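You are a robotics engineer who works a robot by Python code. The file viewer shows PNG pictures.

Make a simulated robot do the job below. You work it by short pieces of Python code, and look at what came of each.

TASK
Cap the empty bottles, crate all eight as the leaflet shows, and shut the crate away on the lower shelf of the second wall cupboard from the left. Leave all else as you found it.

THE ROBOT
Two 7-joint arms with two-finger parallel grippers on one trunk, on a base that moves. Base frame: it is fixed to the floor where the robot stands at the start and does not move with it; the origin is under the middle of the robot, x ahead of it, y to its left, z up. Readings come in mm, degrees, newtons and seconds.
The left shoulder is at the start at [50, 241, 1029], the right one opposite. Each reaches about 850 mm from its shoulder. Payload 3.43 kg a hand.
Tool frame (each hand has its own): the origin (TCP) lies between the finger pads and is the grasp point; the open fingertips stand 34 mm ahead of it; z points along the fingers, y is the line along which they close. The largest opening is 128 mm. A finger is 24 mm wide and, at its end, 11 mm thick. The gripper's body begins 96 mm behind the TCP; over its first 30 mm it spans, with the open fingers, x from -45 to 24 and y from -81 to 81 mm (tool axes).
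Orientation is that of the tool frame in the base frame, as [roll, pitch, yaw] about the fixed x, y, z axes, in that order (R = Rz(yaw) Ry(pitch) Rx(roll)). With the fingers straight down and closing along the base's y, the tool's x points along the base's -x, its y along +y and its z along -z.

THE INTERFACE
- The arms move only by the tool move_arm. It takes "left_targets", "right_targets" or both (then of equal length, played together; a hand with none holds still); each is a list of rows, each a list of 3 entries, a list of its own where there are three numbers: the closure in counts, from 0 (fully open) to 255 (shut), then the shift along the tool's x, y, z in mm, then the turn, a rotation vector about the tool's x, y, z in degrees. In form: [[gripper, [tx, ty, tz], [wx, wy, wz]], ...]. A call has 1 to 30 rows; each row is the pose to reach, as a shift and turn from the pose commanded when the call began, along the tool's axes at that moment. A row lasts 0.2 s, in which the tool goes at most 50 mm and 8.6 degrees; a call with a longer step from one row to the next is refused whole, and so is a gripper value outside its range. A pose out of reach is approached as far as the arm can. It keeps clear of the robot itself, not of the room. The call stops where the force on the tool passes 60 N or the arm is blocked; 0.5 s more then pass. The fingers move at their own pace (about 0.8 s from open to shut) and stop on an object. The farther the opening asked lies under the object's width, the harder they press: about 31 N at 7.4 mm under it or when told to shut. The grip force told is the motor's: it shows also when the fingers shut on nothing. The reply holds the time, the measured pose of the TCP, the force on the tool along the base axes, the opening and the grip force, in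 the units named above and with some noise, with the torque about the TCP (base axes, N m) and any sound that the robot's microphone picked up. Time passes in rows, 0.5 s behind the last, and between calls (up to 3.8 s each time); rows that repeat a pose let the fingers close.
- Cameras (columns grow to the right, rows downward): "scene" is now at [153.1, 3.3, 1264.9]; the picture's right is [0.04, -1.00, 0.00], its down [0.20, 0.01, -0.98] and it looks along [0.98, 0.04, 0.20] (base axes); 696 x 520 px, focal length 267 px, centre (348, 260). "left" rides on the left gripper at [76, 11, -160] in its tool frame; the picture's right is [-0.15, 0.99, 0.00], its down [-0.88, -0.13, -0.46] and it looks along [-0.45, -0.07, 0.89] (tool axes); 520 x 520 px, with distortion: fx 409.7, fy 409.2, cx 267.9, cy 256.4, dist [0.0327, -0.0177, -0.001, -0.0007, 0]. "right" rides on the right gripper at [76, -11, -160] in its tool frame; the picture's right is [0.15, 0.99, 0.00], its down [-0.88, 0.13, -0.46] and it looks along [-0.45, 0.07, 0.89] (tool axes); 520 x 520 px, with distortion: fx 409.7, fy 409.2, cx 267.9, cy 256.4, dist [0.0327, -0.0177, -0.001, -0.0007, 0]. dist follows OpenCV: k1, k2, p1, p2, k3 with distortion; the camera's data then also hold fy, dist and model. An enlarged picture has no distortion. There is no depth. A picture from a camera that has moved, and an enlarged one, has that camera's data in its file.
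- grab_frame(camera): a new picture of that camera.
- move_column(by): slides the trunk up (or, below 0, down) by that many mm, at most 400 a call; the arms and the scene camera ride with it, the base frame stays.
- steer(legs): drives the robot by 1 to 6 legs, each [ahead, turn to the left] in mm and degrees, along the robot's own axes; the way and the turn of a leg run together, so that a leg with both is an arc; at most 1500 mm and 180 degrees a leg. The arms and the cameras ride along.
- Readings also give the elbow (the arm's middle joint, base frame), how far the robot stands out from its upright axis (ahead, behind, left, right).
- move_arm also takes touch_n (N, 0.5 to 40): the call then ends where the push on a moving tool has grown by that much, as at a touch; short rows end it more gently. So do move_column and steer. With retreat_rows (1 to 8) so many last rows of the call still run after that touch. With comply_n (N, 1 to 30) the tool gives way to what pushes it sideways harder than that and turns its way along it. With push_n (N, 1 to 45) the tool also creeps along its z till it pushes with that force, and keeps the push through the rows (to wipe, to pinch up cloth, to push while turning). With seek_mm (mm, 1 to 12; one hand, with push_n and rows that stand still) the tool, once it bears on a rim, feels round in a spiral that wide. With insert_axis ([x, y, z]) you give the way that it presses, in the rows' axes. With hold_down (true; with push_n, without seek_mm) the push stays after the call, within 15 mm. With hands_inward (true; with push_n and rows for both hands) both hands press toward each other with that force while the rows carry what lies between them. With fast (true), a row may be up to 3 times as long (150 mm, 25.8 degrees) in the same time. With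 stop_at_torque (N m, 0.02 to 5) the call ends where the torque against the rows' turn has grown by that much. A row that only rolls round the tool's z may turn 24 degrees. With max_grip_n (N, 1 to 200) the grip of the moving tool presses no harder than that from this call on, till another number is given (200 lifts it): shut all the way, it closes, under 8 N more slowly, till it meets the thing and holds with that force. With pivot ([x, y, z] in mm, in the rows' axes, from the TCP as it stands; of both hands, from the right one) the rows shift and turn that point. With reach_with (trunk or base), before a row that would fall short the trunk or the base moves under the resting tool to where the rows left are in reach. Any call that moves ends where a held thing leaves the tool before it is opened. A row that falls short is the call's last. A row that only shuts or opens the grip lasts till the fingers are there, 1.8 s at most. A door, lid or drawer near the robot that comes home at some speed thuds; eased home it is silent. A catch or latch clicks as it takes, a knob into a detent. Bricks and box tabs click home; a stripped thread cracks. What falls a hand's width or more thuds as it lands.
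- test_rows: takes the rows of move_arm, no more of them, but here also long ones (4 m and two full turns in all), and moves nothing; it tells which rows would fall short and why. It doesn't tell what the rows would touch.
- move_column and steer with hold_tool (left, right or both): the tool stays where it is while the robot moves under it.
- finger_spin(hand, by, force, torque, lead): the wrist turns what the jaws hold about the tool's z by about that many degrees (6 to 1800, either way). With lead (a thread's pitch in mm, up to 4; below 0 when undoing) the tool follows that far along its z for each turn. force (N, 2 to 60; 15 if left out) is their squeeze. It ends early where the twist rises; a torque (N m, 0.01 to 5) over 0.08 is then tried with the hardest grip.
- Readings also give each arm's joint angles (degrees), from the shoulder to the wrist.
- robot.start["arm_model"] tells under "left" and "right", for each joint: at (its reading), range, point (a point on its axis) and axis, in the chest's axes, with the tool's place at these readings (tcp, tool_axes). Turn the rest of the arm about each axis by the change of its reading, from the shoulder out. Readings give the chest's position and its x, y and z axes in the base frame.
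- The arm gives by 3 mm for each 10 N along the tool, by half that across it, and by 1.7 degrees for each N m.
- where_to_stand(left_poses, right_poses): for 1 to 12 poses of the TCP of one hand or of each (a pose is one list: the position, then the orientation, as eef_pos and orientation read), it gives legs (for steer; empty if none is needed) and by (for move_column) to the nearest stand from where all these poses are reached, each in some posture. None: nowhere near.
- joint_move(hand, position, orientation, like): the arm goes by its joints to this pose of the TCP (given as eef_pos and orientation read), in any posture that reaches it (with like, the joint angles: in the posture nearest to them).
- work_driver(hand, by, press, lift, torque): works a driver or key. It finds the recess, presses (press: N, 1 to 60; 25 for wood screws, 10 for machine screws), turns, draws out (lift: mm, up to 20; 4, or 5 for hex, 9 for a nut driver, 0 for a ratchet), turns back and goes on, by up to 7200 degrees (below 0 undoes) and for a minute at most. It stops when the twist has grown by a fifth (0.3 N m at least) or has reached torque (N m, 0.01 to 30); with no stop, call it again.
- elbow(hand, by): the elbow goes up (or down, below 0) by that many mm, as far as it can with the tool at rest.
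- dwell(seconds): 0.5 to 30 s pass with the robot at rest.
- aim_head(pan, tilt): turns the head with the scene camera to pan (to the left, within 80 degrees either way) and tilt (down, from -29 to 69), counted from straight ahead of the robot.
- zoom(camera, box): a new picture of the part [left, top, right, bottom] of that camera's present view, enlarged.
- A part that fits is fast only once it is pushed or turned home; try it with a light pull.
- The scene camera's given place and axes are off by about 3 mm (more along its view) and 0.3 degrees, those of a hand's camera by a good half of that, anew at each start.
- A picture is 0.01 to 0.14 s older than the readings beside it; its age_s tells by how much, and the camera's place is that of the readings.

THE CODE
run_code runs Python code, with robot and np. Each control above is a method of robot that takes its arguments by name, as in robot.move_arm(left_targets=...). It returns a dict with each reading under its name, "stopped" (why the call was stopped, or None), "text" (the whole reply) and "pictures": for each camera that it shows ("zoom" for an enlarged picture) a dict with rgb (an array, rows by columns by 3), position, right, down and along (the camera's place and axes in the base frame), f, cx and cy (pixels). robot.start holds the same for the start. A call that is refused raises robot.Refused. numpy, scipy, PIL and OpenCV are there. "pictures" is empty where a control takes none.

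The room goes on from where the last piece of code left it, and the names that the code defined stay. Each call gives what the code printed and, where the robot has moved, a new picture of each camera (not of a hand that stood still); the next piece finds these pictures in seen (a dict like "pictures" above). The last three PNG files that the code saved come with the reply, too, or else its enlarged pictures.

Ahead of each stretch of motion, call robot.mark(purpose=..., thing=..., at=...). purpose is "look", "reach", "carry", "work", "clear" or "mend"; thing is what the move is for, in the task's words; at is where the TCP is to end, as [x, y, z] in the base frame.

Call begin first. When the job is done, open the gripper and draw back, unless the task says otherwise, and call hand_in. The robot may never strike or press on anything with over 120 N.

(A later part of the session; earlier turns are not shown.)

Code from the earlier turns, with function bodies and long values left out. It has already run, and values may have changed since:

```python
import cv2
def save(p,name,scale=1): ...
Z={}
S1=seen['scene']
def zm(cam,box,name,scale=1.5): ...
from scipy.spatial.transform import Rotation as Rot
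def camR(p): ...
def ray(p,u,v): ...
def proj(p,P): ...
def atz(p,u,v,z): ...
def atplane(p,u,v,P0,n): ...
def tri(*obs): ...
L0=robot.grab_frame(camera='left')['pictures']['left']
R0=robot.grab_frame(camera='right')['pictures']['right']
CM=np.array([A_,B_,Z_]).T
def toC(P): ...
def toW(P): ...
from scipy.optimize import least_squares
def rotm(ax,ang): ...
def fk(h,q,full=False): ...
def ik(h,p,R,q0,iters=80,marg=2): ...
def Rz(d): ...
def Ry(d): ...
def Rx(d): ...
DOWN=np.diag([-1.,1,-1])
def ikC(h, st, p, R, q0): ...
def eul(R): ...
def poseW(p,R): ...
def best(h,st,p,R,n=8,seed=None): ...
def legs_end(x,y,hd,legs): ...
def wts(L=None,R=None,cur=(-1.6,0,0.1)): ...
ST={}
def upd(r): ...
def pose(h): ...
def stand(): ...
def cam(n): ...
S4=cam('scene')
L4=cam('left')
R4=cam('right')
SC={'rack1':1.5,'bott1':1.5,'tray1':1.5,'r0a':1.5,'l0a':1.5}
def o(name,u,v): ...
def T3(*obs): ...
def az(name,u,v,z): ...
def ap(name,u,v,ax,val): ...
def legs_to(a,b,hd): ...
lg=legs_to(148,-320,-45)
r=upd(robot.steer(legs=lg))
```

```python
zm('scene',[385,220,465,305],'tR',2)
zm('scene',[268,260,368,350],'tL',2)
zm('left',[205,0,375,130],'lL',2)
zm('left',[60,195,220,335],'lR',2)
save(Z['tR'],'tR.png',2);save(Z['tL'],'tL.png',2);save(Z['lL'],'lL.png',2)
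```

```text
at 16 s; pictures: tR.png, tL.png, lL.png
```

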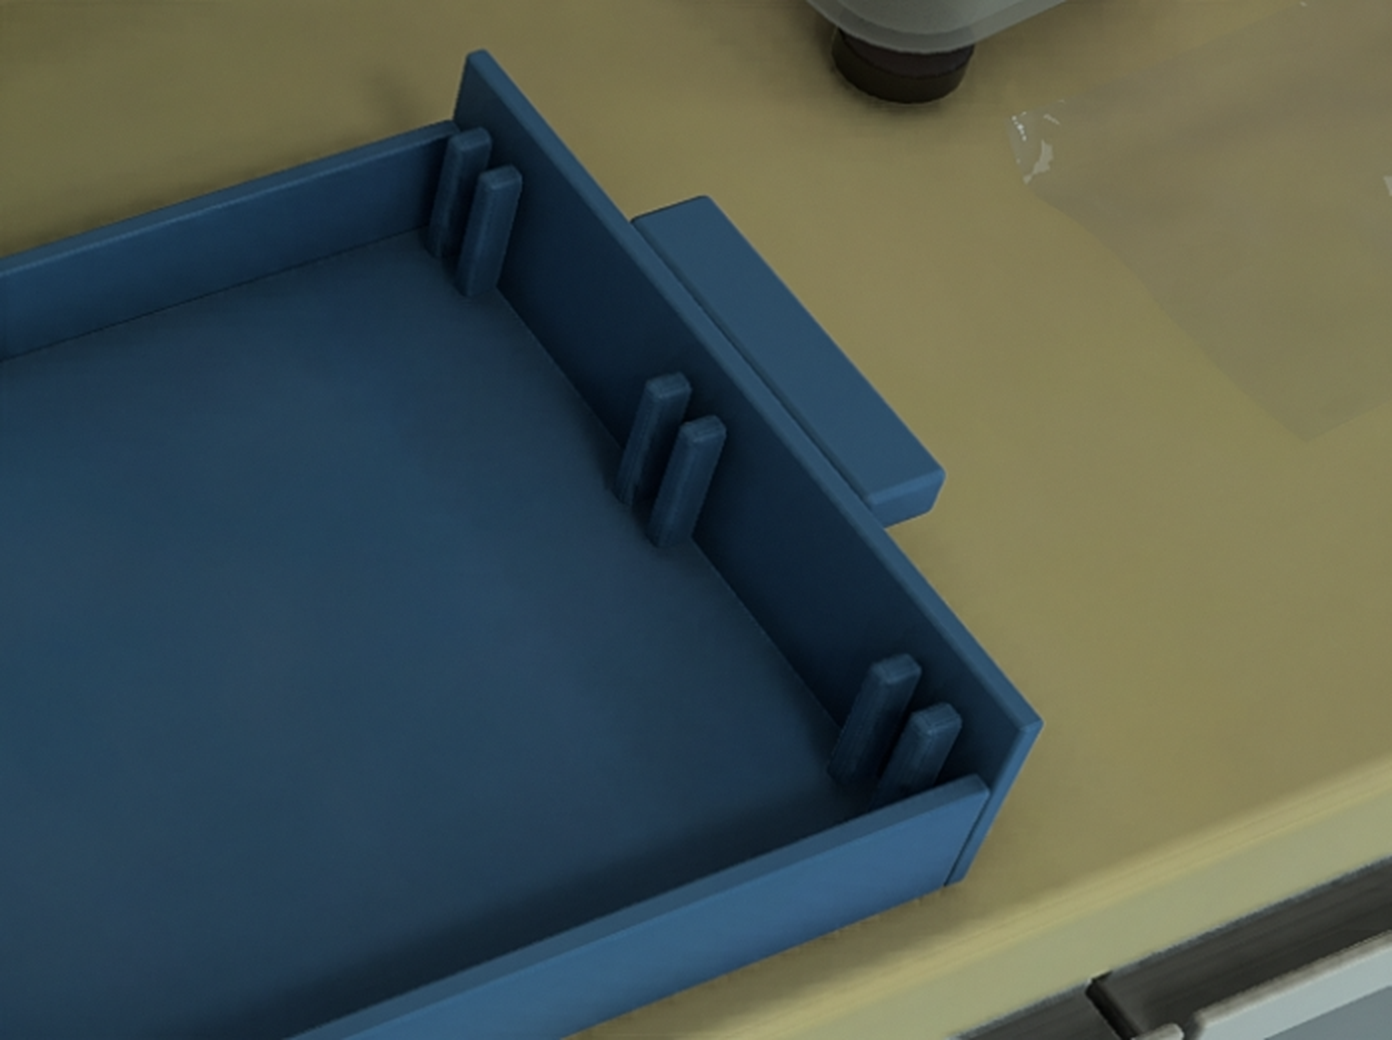

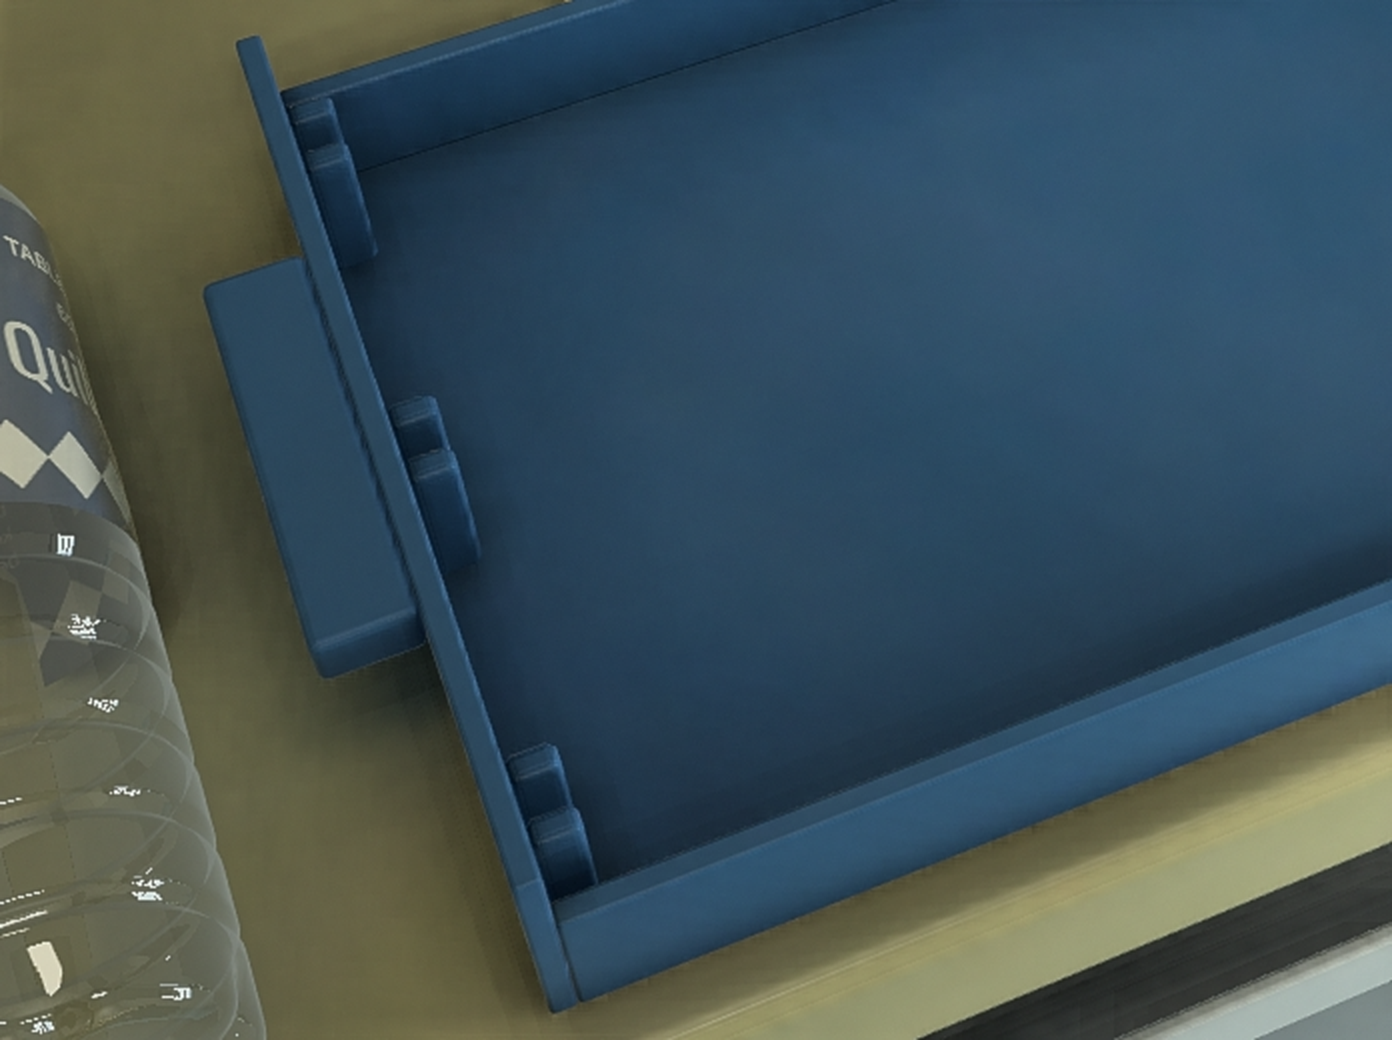

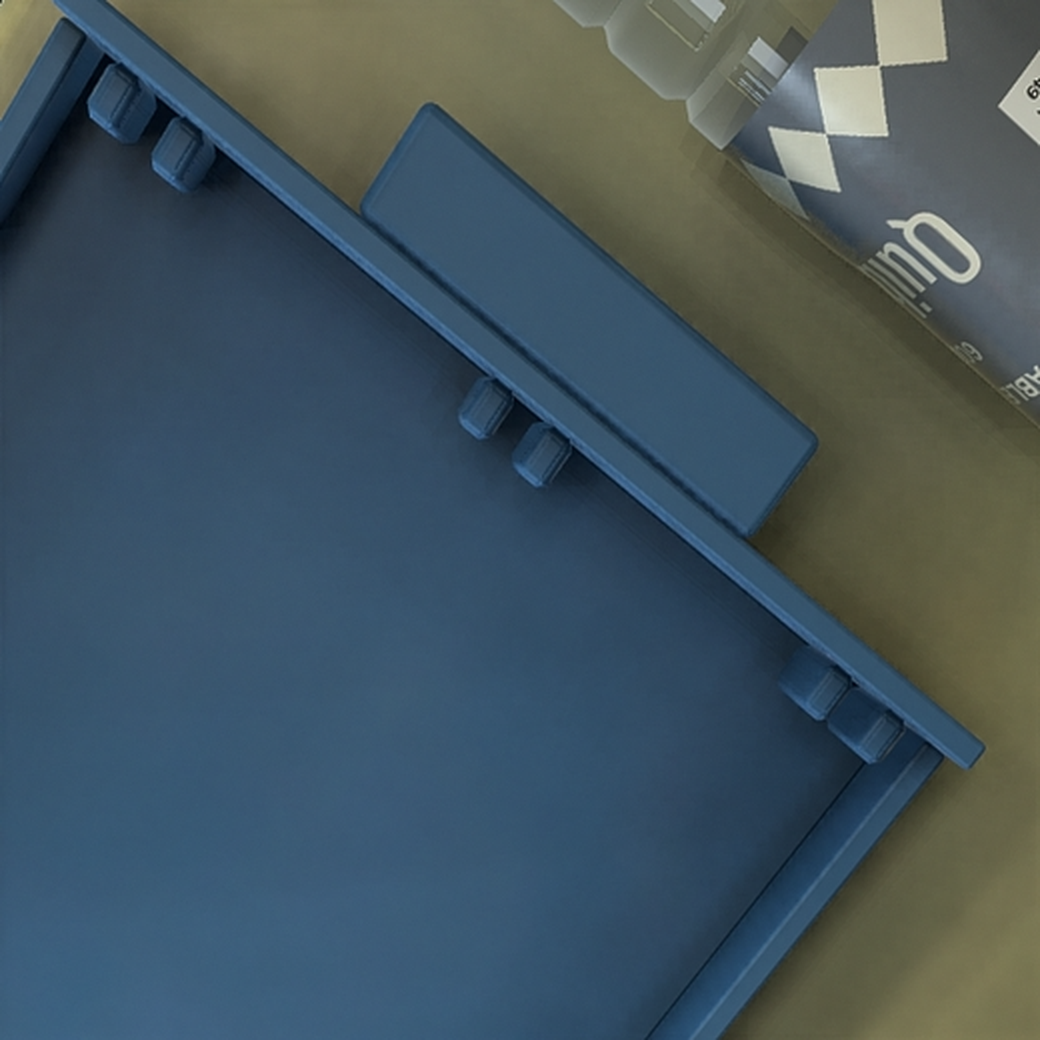

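View /workdir/runs/start0/lR.png

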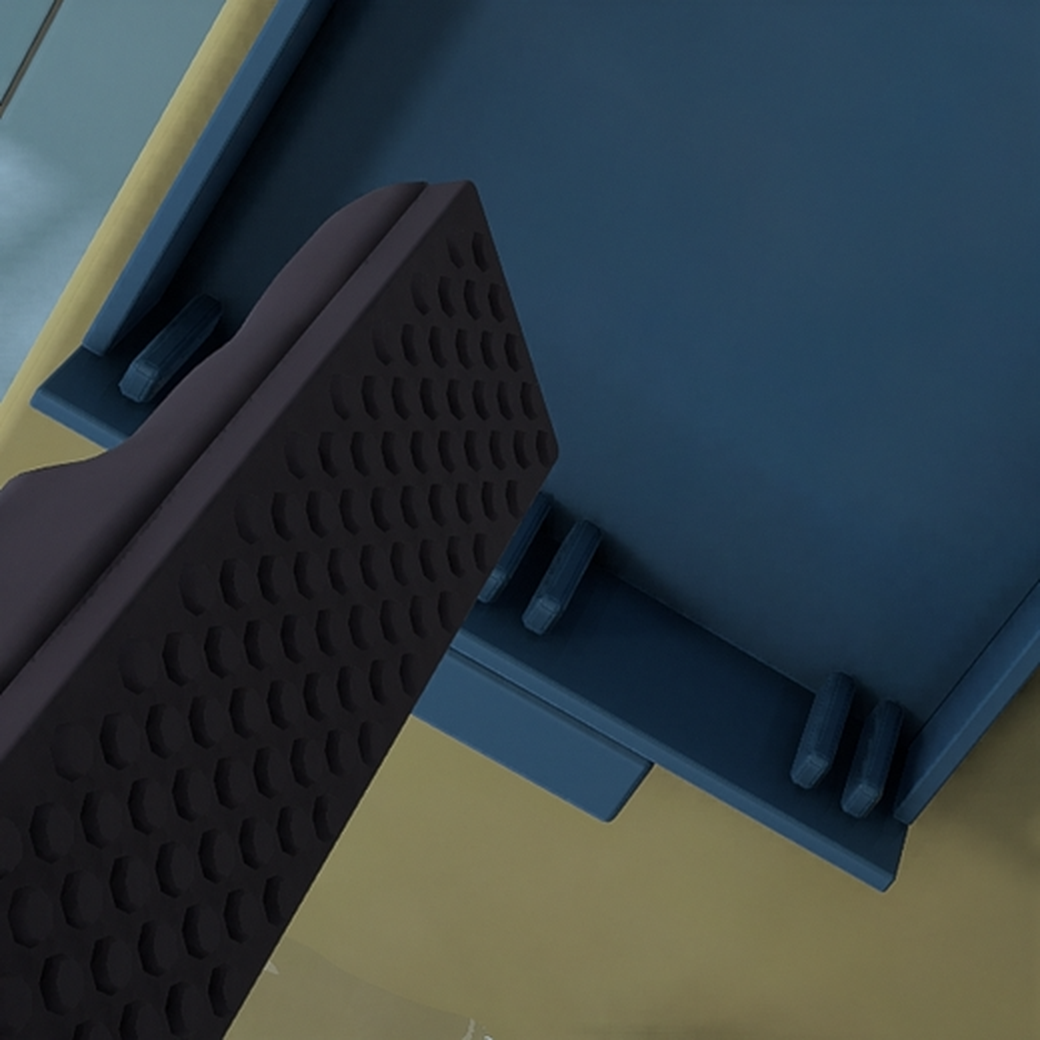

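```python
print('far-left outer',T3(('tL',236,42),('lL',986,747)))
print('far-left inner',T3(('tL',260,37),('lL',968,768)))
print('near-left',T3(('tL',515,888),('r4a',551,240),('tray2',347,723)))
print('far-right outer',T3(('tR',486,49),('lR',887,891)))
print('near-right outer',T3(('tR',1043,723),('lR',30,403),('tray2',1346,602)))
print('near-right bottom',T3(('tR',963,880),('tray2',1248,706)))
print('L posts')
for s,l in [((555,821),(120,93)),((534,757),(187,151)),((434,461),(491,404)),((413,406),(552,453)),((328,152),(833,696)),((312,107),(887,741))]:
    print(T3(('tL',*s),('lL',*l)))
print('R posts')
for s,l in [((936,717),(138,381)),((703,430),(542,614)),((501,178),(808,769)),((470,138),(860,800))]:
    print(T3(('tR',*s),('lR',*l)))
print([az('tR',*q,866) for q in[(936,717),(896,668),(703,430),(668,385),(501,178),(470,138)]])
print('floor',T3(('tL',361,168),('lL',864,765)), ap('tR',693,538,1,-729),ap('tR',497,287,1,-729))
print('handle L',T3(('tL',204,291),('lL',820,441)),T3(('tL',312,650),('lL',429,101)), ap('tL',329,679,0,540))
print('handle R',T3(('tR',707,195),('lR',610,823)),ap('tR',946,471,1,-752),ap('tR',932,511,1,-752))
print('inner wall top', az('tR',1021,729,875.5),az('tR',466,55,875.5),az('tL',541,880,875.5),az('tL',260,37,875.5))
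print('outer wall top', az('tR',1043,723,875.5),az('tR',486,49,875.5),az('tL',515,888,875.5),az('tL',236,42,875.5))
print('side wall',ap('tL',558,926,0,488),ap('tR',988,794,0,487))
```

```text
far-left outer (array([ 672.2, -406. ,  877.4]), [1.6, 1.6])
far-left inner (array([ 672.3, -410.3,  876.7]), [1.7, 1.7])
near-left (array([ 490.9, -406.1,  872.6]), [1.4, 1.8, 0.9])
far-right outer (array([ 675.1, -737. ,  872.1]), [2.1, 2.1])
near-right outer (array([ 489.3, -735.6,  874. ]), [1.2, 1.4, 0.3])
near-right bottom (array([ 490. , -737.9,  823.8]), [0.0, 0.0])
L posts
(array([ 503.1, -414.8,  865.6]), [1.9, 1.9])
(array([ 515.7, -415. ,  864.7]), [1.9, 1.9])
(array([ 575.1, -415. ,  866.8]), [2.1, 2.1])
(array([ 587.4, -414.7,  866.9]), [2.1, 2.1])
(array([ 648.7, -415.4,  866.4]), [1.9, 1.9])
(array([ 661. , -415.3,  865.7]), [1.9, 1.9])
R posts
(array([ 502.4, -726.2,  864. ]), [1.3, 1.3])
(array([ 589.1, -740.9,  842.2]), [1.6, 1.6])
(array([ 648.4, -726.4,  863.7]), [1.7, 1.7])
(array([ 660.8, -726.5,  863.7]), [1.7, 1.7])
[array([ 501.7, -726.4,  866. ]), array([ 513.4, -726.3,  866. ]), array([ 574.2, -726.4,  866. ]), array([ 586.5, -726.6,  866. ]), array([ 647.2, -726.8,  866. ]), array([ 659.7, -727.1,  866. ])]
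floor (array([ 667.5, -421.1,  835.2]), [2.1, 2.1]) [ 570.2 -729.   837. ] [ 642.9 -729.   837.4]
handle L (array([ 620. , -387.3,  875. ]), [1.4, 1.4]) (array([ 542.2, -387.4,  875.9]), [1.3, 1.3]) [ 540.  -389.7  868.8]
handle R (array([ 621.6, -755.6,  871.9]), [1.7, 1.7]) [ 540.  -752.   879.4] [ 539.3 -752.   868.8]
inner wall top [ 489.2 -731.6  875.5] [ 673.2 -732.4  875.5] [ 489.6 -411.5  875.5] [ 673.1 -412.1  875.5]
outer wall top [ 488.8 -735.9  875.5] [ 673.1 -737.1  875.5] [ 489.9 -407.4  875.5] [ 673.7 -407.6  875.5]
side wall [ 488.  -412.   861.2] [ 487.  -728.2  860.9]
at 16 s; pictures: none, as the robot has not moved
```

```python
zm('left',[350,150,470,270],'fL2',2)
zm('left',[80,180,200,300],'fL1',2)
zm('scene',[235,110,375,200],'fS',2)
PL5=dict(ST)
def tool_pts(h,pts):
    p,R=pose(h); return toW(p+np.array(pts,float)@R.T)
fp=[[12,-63.8,34],[-12,-63.8,34],[12,63.8,34],[-12,63.8,34]]
for n in('fL1','fL2','fS'): print(n,proj(Z[n],tool_pts('left',fp))*2)
```

```text
fL1 [[ 471.8  282.5]
 [ 586.8  649. ]
 [2700.7  -32.7]
 [2704.4  365.1]]
fL2 [[-1861.4   542.2]
 [-1746.2   909.2]
 [  370.6   226.5]
 [  374.3   624.9]]
fS [[1083.5  834.7]
 [1151.   738.2]
 [ 256.6  638.5]
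 [ 348.9  556.8]]
at 16 s; pictures: fL2.png, fL1.png, fS.png
```

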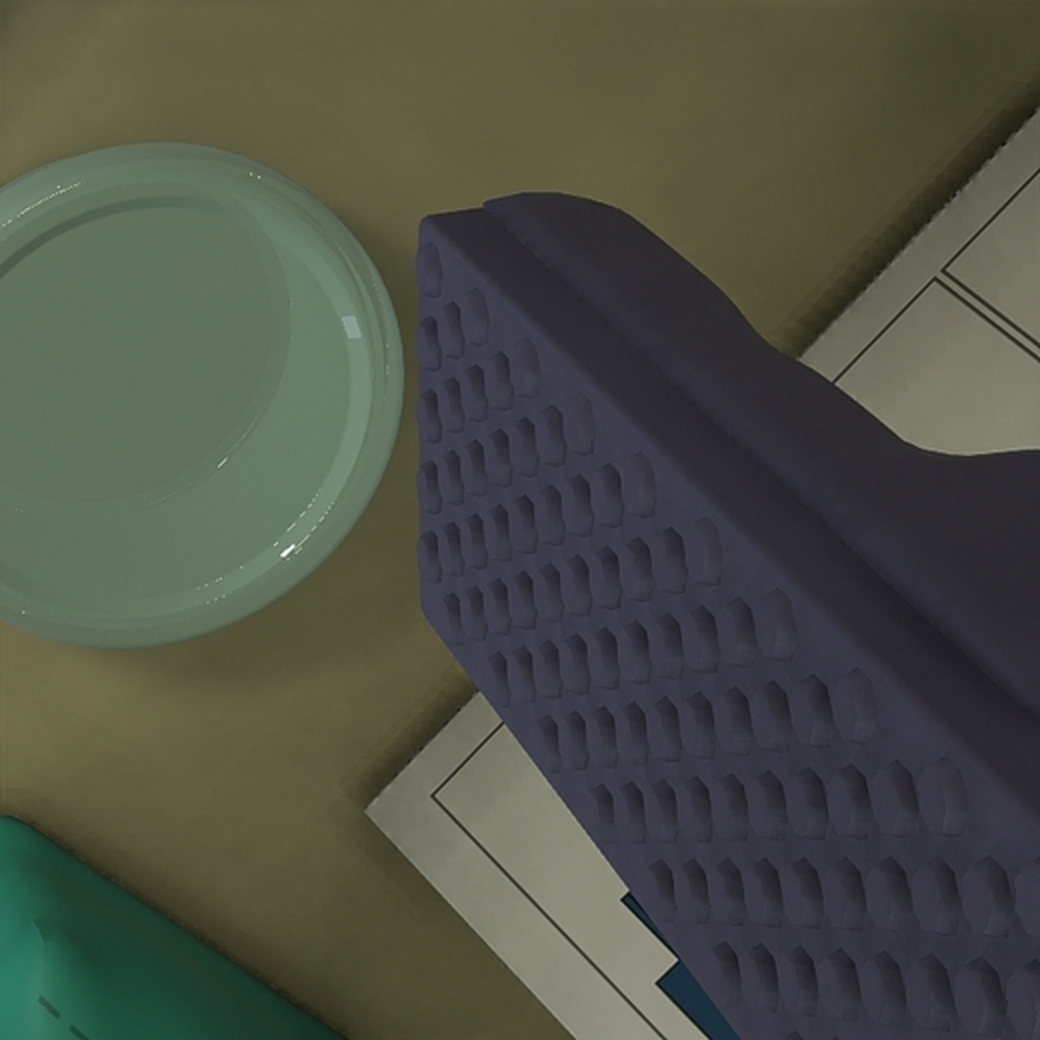

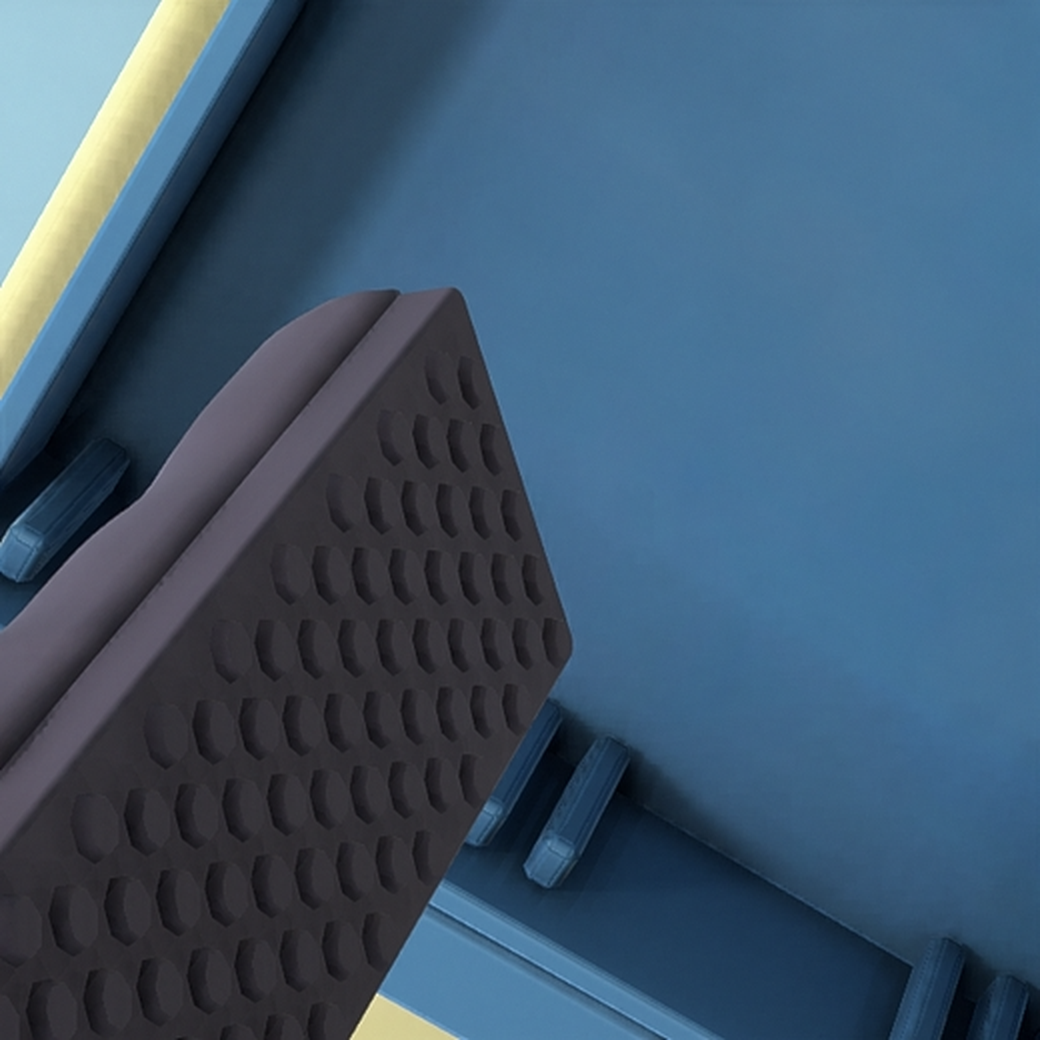

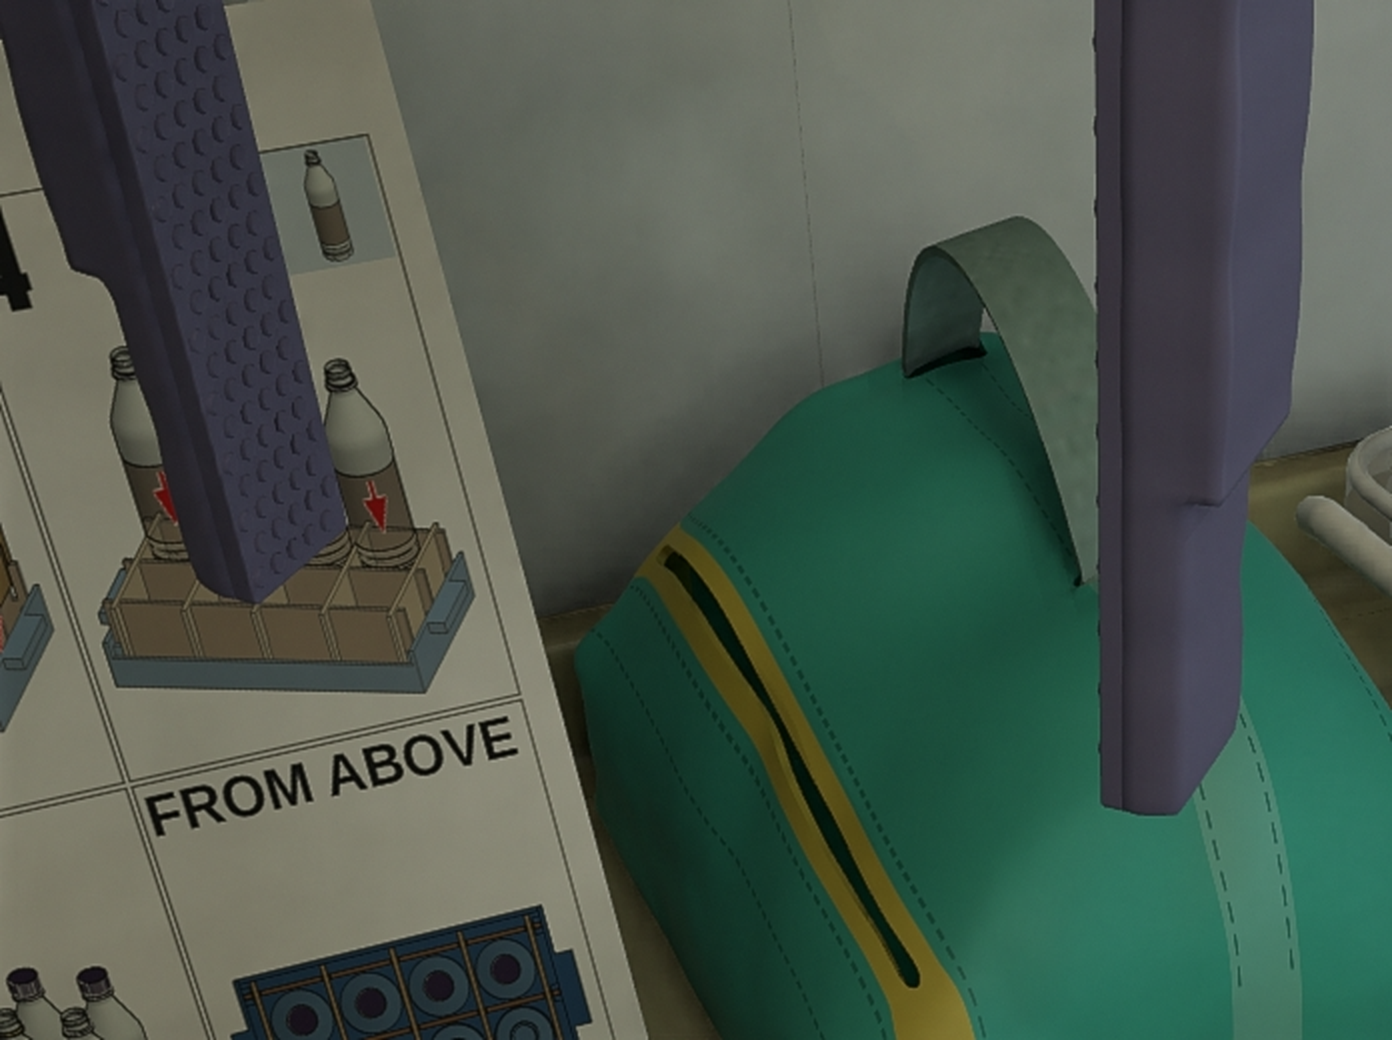

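```python
def ortho(M): U,_,V=np.linalg.svd(M); return U@V
def Reul(e): return Rot.from_euler('xyz',e,degrees=True).as_matrix()
MOUNT={'left':(np.array([76,11,-160.]),ortho(np.array([[-.1475,.989,0],[-.8805,-.1313,-.4556],[-.4506,-.0672,.8902]]).T)),
       'right':(np.array([76,-11,-160.]),ortho(np.array([[.1475,.989,0],[-.8805,.1313,-.4556],[-.4506,.0672,.8902]]).T))}
def handview(h,p,tp,te):
    # averaged tool pose (world) from the camera's data and the TCP reading
    mp,mR=MOUNT[h]; R1=ortho(camR(p))@mR.T; R2=Reul(te); R=ortho(R1+R2)
    return 0.35*(np.array(p['position'])-R@mp)+0.65*np.array(tp),R
for h,p,tp,te in [('left',L0,[426.0,209.4,1000.0],[179.9,0,-180]),('left',L4,[426.8,209.9,1158.5],[179.9,0,-180]),('left',Z['lL'],[719.9,-264.1,1159.8],[-179.9,.1,153.3]),('right',R0,[444.1,-246.1,999.2],[-180,.1,179.9]),('right',R4,[443.8,-246.5,1158.4],[-180,.1,179.8])]:
    R=Reul(te); print(h,R.T@(p['position']-np.array(tp)), np.degrees(Rot.from_matrix(R.T@ortho(camR(p))@MOUNT[h][1].T).as_rotvec())*100)
VIEWS={'S1':('scene',np.array(S1['position']),ortho(camR(S1))),'S4':('scene',np.array(S4['position']),ortho(camR(S4))),'S5':('scene',np.array(Z['tR']['position']),ortho(camR(Z['tR']))),
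 'L0':('left',*handview('left',L0,[426.0,209.4,1000.0],[179.9,0,-180])),'L4':('left',*handview('left',L4,[426.8,209.9,1158.5],[179.9,0,-180])),'L5':('left',*handview('left',Z['lL'],[719.9,-264.1,1159.8],[-179.9,.1,153.3])),
 'R0':('right',*handview('right',R0,[444.1,-246.1,999.2],[-180,.1,179.9])),'R4':('right',*handview('right',R4,[443.8,-246.5,1158.4],[-180,.1,179.8]))}
VOF=dict(rack1='S1',bott1='S1',tray1='S1',r0a='R0',l0a='L0',rack2='S4',tray2='S4',l4a='L4',l4b='L4',r4a='R4',tR='S5',tL='S5',fS='S5',lL='L5',lR='L5',fL1='L5',fL2='L5')
PTS={'L1nr':[('rack2',836,772),('l4a',281,239),('l0a',514,309),('rack1',442,449)],
'L2nr':[('rack2',736,785),('l4a',408,175),('l0a',667,234),('rack1',355,473)],
'L3nr':[('rack2',638,797),('l4a',546,106)],
'S1nr':[('rack2',630,581),('l4a',788,442),('rack1',278,359)],
'S2nr':[('rack2',541,591),('l4a',920,379),('rack1',198,373)],
'L1b':[('rack2',928,936),('l4a',177,222),('l0a',356,269),('rack1',561,594)],
'L1fr':[('rack2',1048,44),('rack1',642,26)],
'Tnl':[('tray2',347,723),('r4a',551,240),('tray1',316,480),('r0a',294,485),('tL',515,888)],
'Tnlb':[('tray2',294,823),('r4a',553,122),('tray1',286,572),('r0a',296,369),('tL',551,1014)],
'Tfl':[('tL',236,42),('lL',986,747),('tray2',68,321),('tray1',87,278)],
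'Tfli':[('tL',260,37),('lL',968,768)],
'Tfr':[('tR',486,49),('lR',887,891),('tray1',609,192)],
'Tnr':[('tR',1043,723),('lR',30,403),('tray2',1346,602),('tray1',921,351)],
'HLf':[('tL',204,291),('lL',820,441),('r4a',761,808),('tray2',85,427)],
'HRf':[('tR',707,195),('lR',610,823),('tray2',1058,328)],
'pR0':[('tR',936,717),('lR',138,381)],'pR4':[('tR',501,178),('lR',808,769)],'pR5':[('tR',470,138),('lR',860,800)]}
for i,(s_,l_) in enumerate([((555,821),(120,93)),((534,757),(187,151)),((434,461),(491,404)),((413,406),(552,453)),((328,152),(833,696)),((312,107),(887,741))]): PTS['pL%d'%i]=[('tL',*s_),('lL',*l_)]
FING=[('L5',(1,-1),('fL1',461,286)),('L5',(-1,-1),('fL1',575,648)),('L5',(1,1),('fL2',418,214)),('L5',(-1,1),('fL2',421,611)),
      ('L5',(1,-1),('fS',1101,805)),('L5',(1,1),('fS',254,604)),('L5',(-1,1),('fS',347,531))]
def rv(v): return Rot.from_rotvec(np.radians(v)).as_matrix()
def BA(verbose=True):
    vn=list(VIEWS);pn=list(PTS);cn=['scene','left','right']
    X0=[tri(*[o(*x) for x in PTS[k]])[0] for k in pn]
    x0=np.r_[np.zeros(18+6*len(vn)),[12,1.5,34],np.ravel(X0)]
    def unpack(x):
        C={c:x[6*i:6*i+6] for i,c in enumerate(cn)};V={};TP={}
        for i,k in enumerate(vn):
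            c,p,R=VIEWS[k];d=x[18+6*i:24+6*i];p=p+d[:3];R=R@rv(d[3:]);TP[k]=(p,R)
            if c!='scene': p=p+R@MOUNT[c][0];R=R@MOUNT[c][1]
            V[k]=(p+R@C[c][:3],R@rv(C[c][3:]))
        n=18+6*len(vn);return C,V,TP,x[n:n+3],x[n+3:].reshape(-1,3)
    def err(V,ob,X):
        z=Z[ob[0]];s=SC.get(ob[0],2);p,R=V[VOF[ob[0]]];q=R.T@(X-p)
        e=np.array([q[0]/q[2]*z['f']+z['cx']-ob[1]/s,q[1]/q[2]*z['f']+z['cy']-ob[2]/s]);return e*q[2]/z['f']
    def res(x):
        C,V,TP,F,X=unpack(x);r=[C['scene']/[2,2,4,.25,.25,.25],C['left']/[1.3,1.3,2,.15,.15,.15],C['right']/[1.3,1.3,2,.15,.15,.15]]
        r.append((x[18:18+6*len(vn)].reshape(-1,6)/[.6,.6,.6,.06,.06,.06]).ravel());r.append((F-[12,1.5,34])/[.7,1,.5])
        for k,Xk in zip(pn,X):
            for ob in PTS[k]: r.append(err(V,ob,Xk)/.4)
        for v,(sx,sy),ob in FING:
            p,R=TP[v];r.append(err(V,ob,p+R@[sx*F[0],sy*(63.8+F[1]),F[2]])/.25)
        return np.concatenate(r)
    s=least_squares(res,x0,loss='soft_l1');C,V,TP,F,X=unpack(s.x)
    if verbose:
        with np.printoptions(precision=2):
            print('cost',s.cost,len(s.fun));print(C,F);print(dict(zip(vn,s.x[18:18+6*len(vn)].reshape(-1,6))))
        for k,Xk in zip(pn,X): print(k,toC(Xk),[round(float(np.linalg.norm(err(V,ob,Xk))),1) for ob in PTS[k]])
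    return C,V,dict(zip(pn,toC(X)))
CAL,VV,XX=BA()
```

```text
left [  75.3   12.  -157.3] [13.2  0.3 -2.3]
left [  75.4   10.6 -160. ] [10.9 -2.6 -7.8]
left [  74.6   11.9 -158.3] [ -2.1   1.1 -10.9]
right [  74.4  -12.3 -161.2] [-6.8  6.3  0.9]
right [  74.9  -12.5 -160.8] [ -2.    3.7 -11.2]
cost 31.39569103190845 223
{'scene': array([-1.74,  1.91,  1.75, -0.09, -0.06, -0.03]), 'left': array([ 0.69, -0.09,  3.87,  0.04,  0.07,  0.06]), 'right': array([-0.67, -0.68,  1.15,  0.05, -0.03,  0.02])} [11.68  0.86 33.71]
{'S1': array([ 0.2 ,  0.02, -0.06,  0.01, -0.  , -0.01]), 'S4': array([ 0.06, -0.1 , -0.04, -0.01,  0.01,  0.  ]), 'S5': array([-0.29,  0.24,  0.03, -0.01, -0.01,  0.  ]), 'L0': array([-0.03,  0.34,  0.05, -0.01,  0.01,  0.  ]), 'L4': array([-0.13, -0.15, -0.05, -0.  ,  0.02, -0.02]), 'L5': array([ 0.25, -0.18,  0.23,  0.01, -0.02,  0.01]), 'R0': array([ 0.01, -0.2 , -0.08,  0.  , -0.  ,  0.01]), 'R4': array([-0.07,  0.06, -0.06, -0.  ,  0.01, -0.  ])}
L1nr [476.  185.  909.2] [0.2, 1.4, 0.1, 1.3]
L2nr [476.4 209.5 907.6] [0.1, 0.0, 0.2, 0.2]
L3nr [476.9 233.7 906.8] [0.3, 0.3]
S1nr [550.3 258.4 906.2] [0.2, 0.3, 0.3]
S2nr [550.1 281.9 906.4] [0.3, 0.1, 0.3]
L1b [476.7 185.8 829.5] [0.5, 0.8, 0.4, 0.5]
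L1fr [798.3 186.9 907.2] [0.2, 0.2]
Tnl [ 490.9 -404.5  869.6] [1.0, 0.1, 0.0, 0.6, 0.1]
Tnlb [ 489.7 -404.1  822.2] [0.1, 0.1, 0.3, 0.5, 0.1]
Tfl [ 675.1 -404.6  869.8] [0.3, 0.5, 0.1, 0.2]
Tfli [ 674.6 -409.2  870.2] [0.1, 0.1]
Tfr [ 674.6 -735.4  870.2] [0.1, 0.9, 0.4]
Tnr [ 490.1 -735.3  869.5] [0.2, 0.4, 0.2, 0.1]
HLf [ 621.7 -386.   869.1] [0.3, 0.3, 0.1, 0.1]
HRf [ 622.  -754.6  868.9] [0.1, 0.1, 0.1]
pR0 [ 502.9 -725.6  860.2] [0.3, 0.3]
pR4 [ 649.  -725.6  860.1] [0.1, 0.1]
pR5 [ 661.4 -725.7  860.3] [0.1, 0.1]
pL0 [ 503.8 -413.6  860.3] [0.3, 0.3]
pL1 [ 516.5 -413.8  859.2] [0.3, 0.3]
pL2 [ 576.3 -413.8  861.1] [0.6, 0.4]
pL3 [ 588.8 -413.5  861.1] [0.5, 0.4]
pL4 [ 650.7 -414.2  860.1] [0.1, 0.1]
pL5 [ 663.2 -414.2  859.2] [0.1, 0.1]
at 16 s; pictures: none, as the robot has not moved
```

```python
def fix(p,c):
    p=dict(p)
    if c=='scene': pos,R=np.array(p['position']),ortho(camR(p))
    else:
        tp,R=handview(c,p,ST[c+'_eef_pos'],ST[c+'_orientation']); p['tool']=(tp,R); pos=tp+R@MOUNT[c][0];R=R@MOUNT[c][1]
    p['raw']=(np.array(p['position']),ortho(camR(p)));p['cam']=c
    pos=pos+R@CAL[c][:3];R=R@rv(CAL[c][3:])
    p['position']=pos;p['right'],p['down'],p['along']=R.T;return p
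for n,v in VOF.items():
    Z[n]=dict(Z[n]);Z[n]['raw']=(np.array(Z[n]['position']),ortho(camR(Z[n])));Z[n]['position']=VV[v][0];Z[n]['right'],Z[n]['down'],Z[n]['along']=VV[v][1].T
def cam(n): return fix(robot.grab_frame(camera=n)['pictures'][n],n)
def zm(c,box,name,scale=2,show=True):
    p=fix(robot.zoom(camera=c,box=[float(x) for x in box])['pictures']['zoom'],c); Z[name]=p; SC[name]=scale
    if show: save(p,name+'.png',scale)
    return p
def zat(c,P,half,name,scale=1.5,show=True):
    u,v=proj(cam(c),toW(P))[0]; W=696 if c=='scene' else 520; hx=half*W/520
    u=min(max(u,hx),W-hx);v=min(max(v,half),520-half)
    return zm(c,[u-hx,v-half,u+hx,v+half],name,scale,show)
def pj(name,P): return proj(Z[name],toW(P))*SC[name]
def draw(name,pts=(),lines=(),out=None):
    s=SC[name];im=cv2.resize(Z[name]['rgb'],None,fx=s,fy=s,interpolation=cv2.INTER_CUBIC)
    for l in lines:
        q=pj(name,l)-.5; cv2.polylines(im,[np.round(q*16).astype(np.int32)],False,(0,255,0),1,cv2.LINE_AA,4)
    for P in pts:
        u,v=pj(name,P)[0]-.5; cv2.circle(im,(int(u*16),int(v*16)),40,(255,0,0),-1,cv2.LINE_AA,4)
    save(im,(out or name)+'.png')
from scipy.spatial.transform import Slerp
def gc(w): return float(np.clip(255*(1-w/127.6),0,255))
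GRIP={'left':0.,'right':0.}
def plan(h,wps,v=46,w=8,rad=40,n=None,ease=True,start=None):
    # wps: (p,R,grip); None keeps the former value. Corners are rounded.
    p0,R0=start or pose(h);P=[p0];Rs=[R0];G=[GRIP[h]]
    for wp in wps:
        p,R,g=(list(wp)+[None,None])[:3]
        P.append(P[-1] if p is None else np.array(p,float));Rs.append(Rs[-1] if R is None else R);G.append(G[-1] if g is None else g)
    P=np.array(P);m=len(P)-1;sl=Slerp(np.arange(m+1),Rot.from_matrix(np.array(Rs)))
    Ls=np.maximum(np.linalg.norm(np.diff(P,axis=0),axis=1),1e-6)
    rr=np.broadcast_to(rad,(max(m-1,1),))
    ts=np.linspace(0,m,m*200+1);pp=np.array([np.interp(ts,np.arange(m+1),P[:,k]) for k in range(3)]).T
    for i in range(1,m):
        f0=min(rr[i-1]/Ls[i-1],.5);f1=min(rr[i-1]/Ls[i],.5)
        if f0<=0 or f1<=0: continue
        a=P[i]+(P[i-1]-P[i])*f0;b=P[i]+(P[i+1]-P[i])*f1;k=(ts>=i-f0)&(ts<=i+f1)
        u=np.where(ts[k]<=i,(ts[k]-i+f0)/f0*.5,.5+(ts[k]-i)/f1*.5)[:,None];pp[k]=(1-u)**2*a+2*u*(1-u)*P[i]+u*u*b
    RR=sl(ts);d=np.maximum(np.linalg.norm(np.diff(pp,axis=0),axis=1)/v,np.degrees((RR[:-1].inv()*RR[1:]).magnitude())/w)+1e-9
    S=np.r_[0,np.cumsum(d)]
    if n is None: n=max(1,int(np.ceil(S[-1]+(1 if ease and S[-1]>1.5 else 0))))
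    wt=np.ones(n)
    if ease and n>2 and n>=S[-1]+1: wt[0]=wt[-1]=.5
    t=np.interp(np.cumsum(wt)/wt.sum()*S[-1],S,ts);t[-1]=m
    return [(np.array([np.interp(x,ts,pp[:,k]) for k in range(3)]),sl(x).as_matrix(),float(np.interp(x,np.arange(m+1),G))) for x in t]
def rows(h,pl,start=None):
    p0,R0=start or pose(h)
    return [[int(round(g)),[float(x) for x in R0.T@(p-p0)],[float(x) for x in np.degrees(Rot.from_matrix(R0.T@R).as_rotvec())]] for p,R,g in pl]
def tilt(R,R0): return np.degrees(Rot.from_matrix(R@R0.T).as_rotvec())
def rep(hs=('left',)):
    for h in hs:
        p,R=pose(h); print(h,p,'z',np.round(R[:,2],3).tolist(),'x',np.round(R[:,0],3).tolist(),'w',ST[h+'_width'],'gf',ST[h+'_finger_force'],'F',toC(ST[h+'_ft_force']),'T',np.round(toC(ST[h+'_torque']),2).tolist(),'q',ST[h+'_joint angles'],'elb',toC(ST[h+'_elbow']))
KNOWN=('time_s','left_','right_','trunk','robot x','stands','chest','head pan')
def extra(r):
    t=[l for l in r['text'].split('\n') if not l.startswith(KNOWN)]
    if t: print('  >>',' | '.join(t))
def run(L=None,R=None,quiet=False,**kw):
    hs=[h for h,x in(('left',L),('right',R)) if x];PL={'left':L,'right':R};n=max(len(PL[h]) for h in hs)
    for h in hs: PL[h]=list(PL[h])+[PL[h][-1]]*(n-len(PL[h]))
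    k=int(np.ceil(n/30));sz=int(np.ceil(n/k));st={h:pose(h) for h in hs}
    for i in range(0,n,sz):
        r=upd(robot.move_arm(**{h+'_targets':rows(h,PL[h][i:i+sz],st[h]) for h in hs},**kw));extra(r)
        for h in hs: e=PL[h][i:i+sz][-1];GRIP[h]=e[2];st[h]=e[:2]
        if r['stopped']: print('STOPPED',r['stopped']);break
    if not quiet: rep(hs)
    return r
def test(L=None,R=None):
    kw={}
    for h,x in(('left',L),('right',R)):
        if x:
            if len(x)>30: x=[x[int(i)] for i in np.round(np.linspace(0,len(x)-1,30))]
            kw[h+'_targets']=rows(h,x)
    print(robot.test_rows(**kw)['text'])
def grip(h,g,**kw):
    r=upd(robot.move_arm(**{h+'_targets':[[int(g),[0,0,0],[0,0,0]]]},**kw));GRIP[h]=g;extra(r);rep([h]);return r
def mark(purpose,thing,p): robot.mark(purpose=purpose,thing=thing,at=[float(x) for x in toW(p)])
print([az('rack2',*q,907.2) for q in[(836,772),(819,768),(1048,44),(1036,44)]])
pl=plan('left',[([637,188,985],DOWN,gc(12))]);print(len(pl));test(pl)
pl2=plan('left',[([637,188,985],DOWN,gc(12)),([637,188,911],),([637,188,1030],),([655,-570,1000],Rz(-90)@DOWN),([655,-570,912],)]);test(pl2)
```

```text
[array([477.2, 185.8, 907.2]), array([479.1, 190.4, 907.2]), array([798.2, 187. , 907.2]), array([798.8, 191.5, 907.2])]
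16
left hand would fall short: row 6, 7, 8, 9, 10, 11, 12, 13, 14, 15, 16 (row 6: joint 6 at its end (1 is at the shoulder); short by 20.0 mm and 1.0 degrees; another posture of the arm reaches the last pose; with reach_with the robot looks for a place from which the rows are in reach)
left hand would fall short: row 5, 6, 7, 8, 9, 10, 11, 12 (row 5: joint 6 at its end (1 is at the shoulder); short by 19.0 mm and 1.0 degrees; another posture of the arm reaches the last pose; with reach_with the robot looks for a place from which the rows are in reach)
at 16 s; pictures: scene
```

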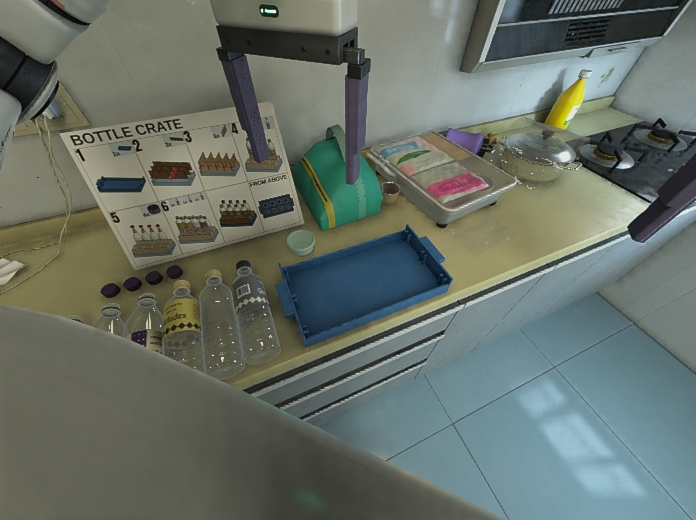

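```python
for mid in ([720,-230,1020],[760,-230,1010],[700,-300,990]):
    pl=plan('left',[(mid,Rz(-25)@DOWN),([720,0,990],Rz(-8)@DOWN),([637,188,985],DOWN,gc(12))],rad=120);print(mid,len(pl));test(pl)
def sim(h,pl,q=None,st=None,every=1):
    q=np.array(ST[h+'_joint angles'] if q is None else q,float);st=stand() if st is None else st
    for i,(p,R,g) in enumerate(pl):
        q,e=ikC(h,st,p,R,q);el=Rz(st[2])@fk(h,q,True)[2][3]+[st[0],st[1],st[3]]
        if i%every==0 or i==len(pl)-1: print(i,p,q,round(e,1),el)
    return q
sim('left',pl,every=2)
```

```text
[720, -230, 1020] 18
every row is in reach
[760, -230, 1010] 18
every row is in reach
[700, -300, 990] 18
every row is in reach
0 [ 609.  -463.2 1145. ] [ 106.3   46.4  -75.3  101.4  107.5 -113.    61.7] 0.1 [ 661.6 -193.4 1257.6]
2 [ 642.3 -403.5 1088.4] [ 100.6   60.9  -77.1  110.6  103.2 -108.6   60.8] 0.0 [ 659.5 -120.3 1223.8]
4 [ 674.1 -340.5 1034.8] [  94.8   75.1  -79.6  115.5   97.8 -103.    56.7] 0.0 [ 636.3  -50.5 1200.6]
6 [ 697.2 -262.6 1000.2] [ 91.1  89.9 -81.8 117.7  94.4 -98.2  50. ] 0.0 [ 592.1   15.6 1191.9]
8 [ 708.3 -175.5  990. ] [ 90.2 104.3 -83.  117.2  93.3 -96.5  40.2] 0.0 [ 534.1   67.  1190.9]
10 [713.3 -86.9 990. ] [ 90.4 116.  -83.2 112.8  92.6 -96.7  29. ] 0.0 [ 478.4   97.3 1190.1]
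12 [706.3   1.4 989.3] [ 90.6 125.5 -83.5 106.2  91.6 -96.8  18.1] 0.0 [ 429.6  113.1 1189.1]
14 [681.7  86.5 987.7] [ 90.8 133.8 -83.8  99.1  90.5 -96.8   6. ] 0.0 [ 385.1  120.2 1188. ]
16 [646.  167.7 985.5] [ 90.8 140.1 -84.   90.   89.4 -96.5  -6. ] 0.0 [ 350.9  121.2 1187.7]
17 [637. 188. 985.] [ 90.7 141.  -84.   87.   89.1 -96.4  -9.1] 0.0 [ 345.9  121.  1187.9]
at 16 s; pictures: scene
```

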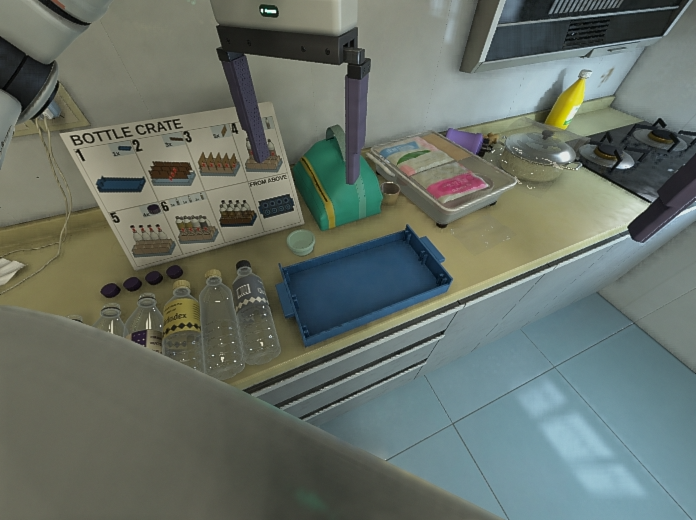

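```python
mark('reach','first long divider',[637,188.5,911])
pl=plan('left',[([700,-290,1005],Rz(-25)@DOWN,gc(70)),([705,10,990],Rz(-8)@DOWN,gc(25)),([637,188.5,965],DOWN,gc(12))],rad=120)
run(pl)
zm('left',[130,10,420,390],'h1',2)
Ld=lambda b,z=907.2:[[[476.5,b-2.5,z],[798.3,b-2.5+1.1,z]],[[476.5,b+2.5,z],[798.3,b+2.5+1.1,z]]]
fp=lambda h:toC(tool_pts(h,[[sx*11.7,sy*(ST[h+'_width']/2+.9),33.7] for sx in(1,-1) for sy in(1,-1)]))
draw('h1',fp('left'),[np.array(l)+[[70,.25,0],[0,0,0]] for l in Ld(188)+Ld(212)])
```

```text
>> left joints allow a turn about the tool's z of: [160.0, -180.0]
left [638.1 190.9 967.3] z [-0.002, 0.005, -1.0] x [-1.0, -0.005, 0.002] w 12.0 gf 0.2 F [-0.9 -0.3  0.4] T [-0.01, 0.0, -0.03] q [92.8, 140.8, -86.3, 86.7, 87.2, -95.3, -9.1] elb [ 346.3  121.6 1177.4]
at 21 s; pictures: scene, left, h1.png
```

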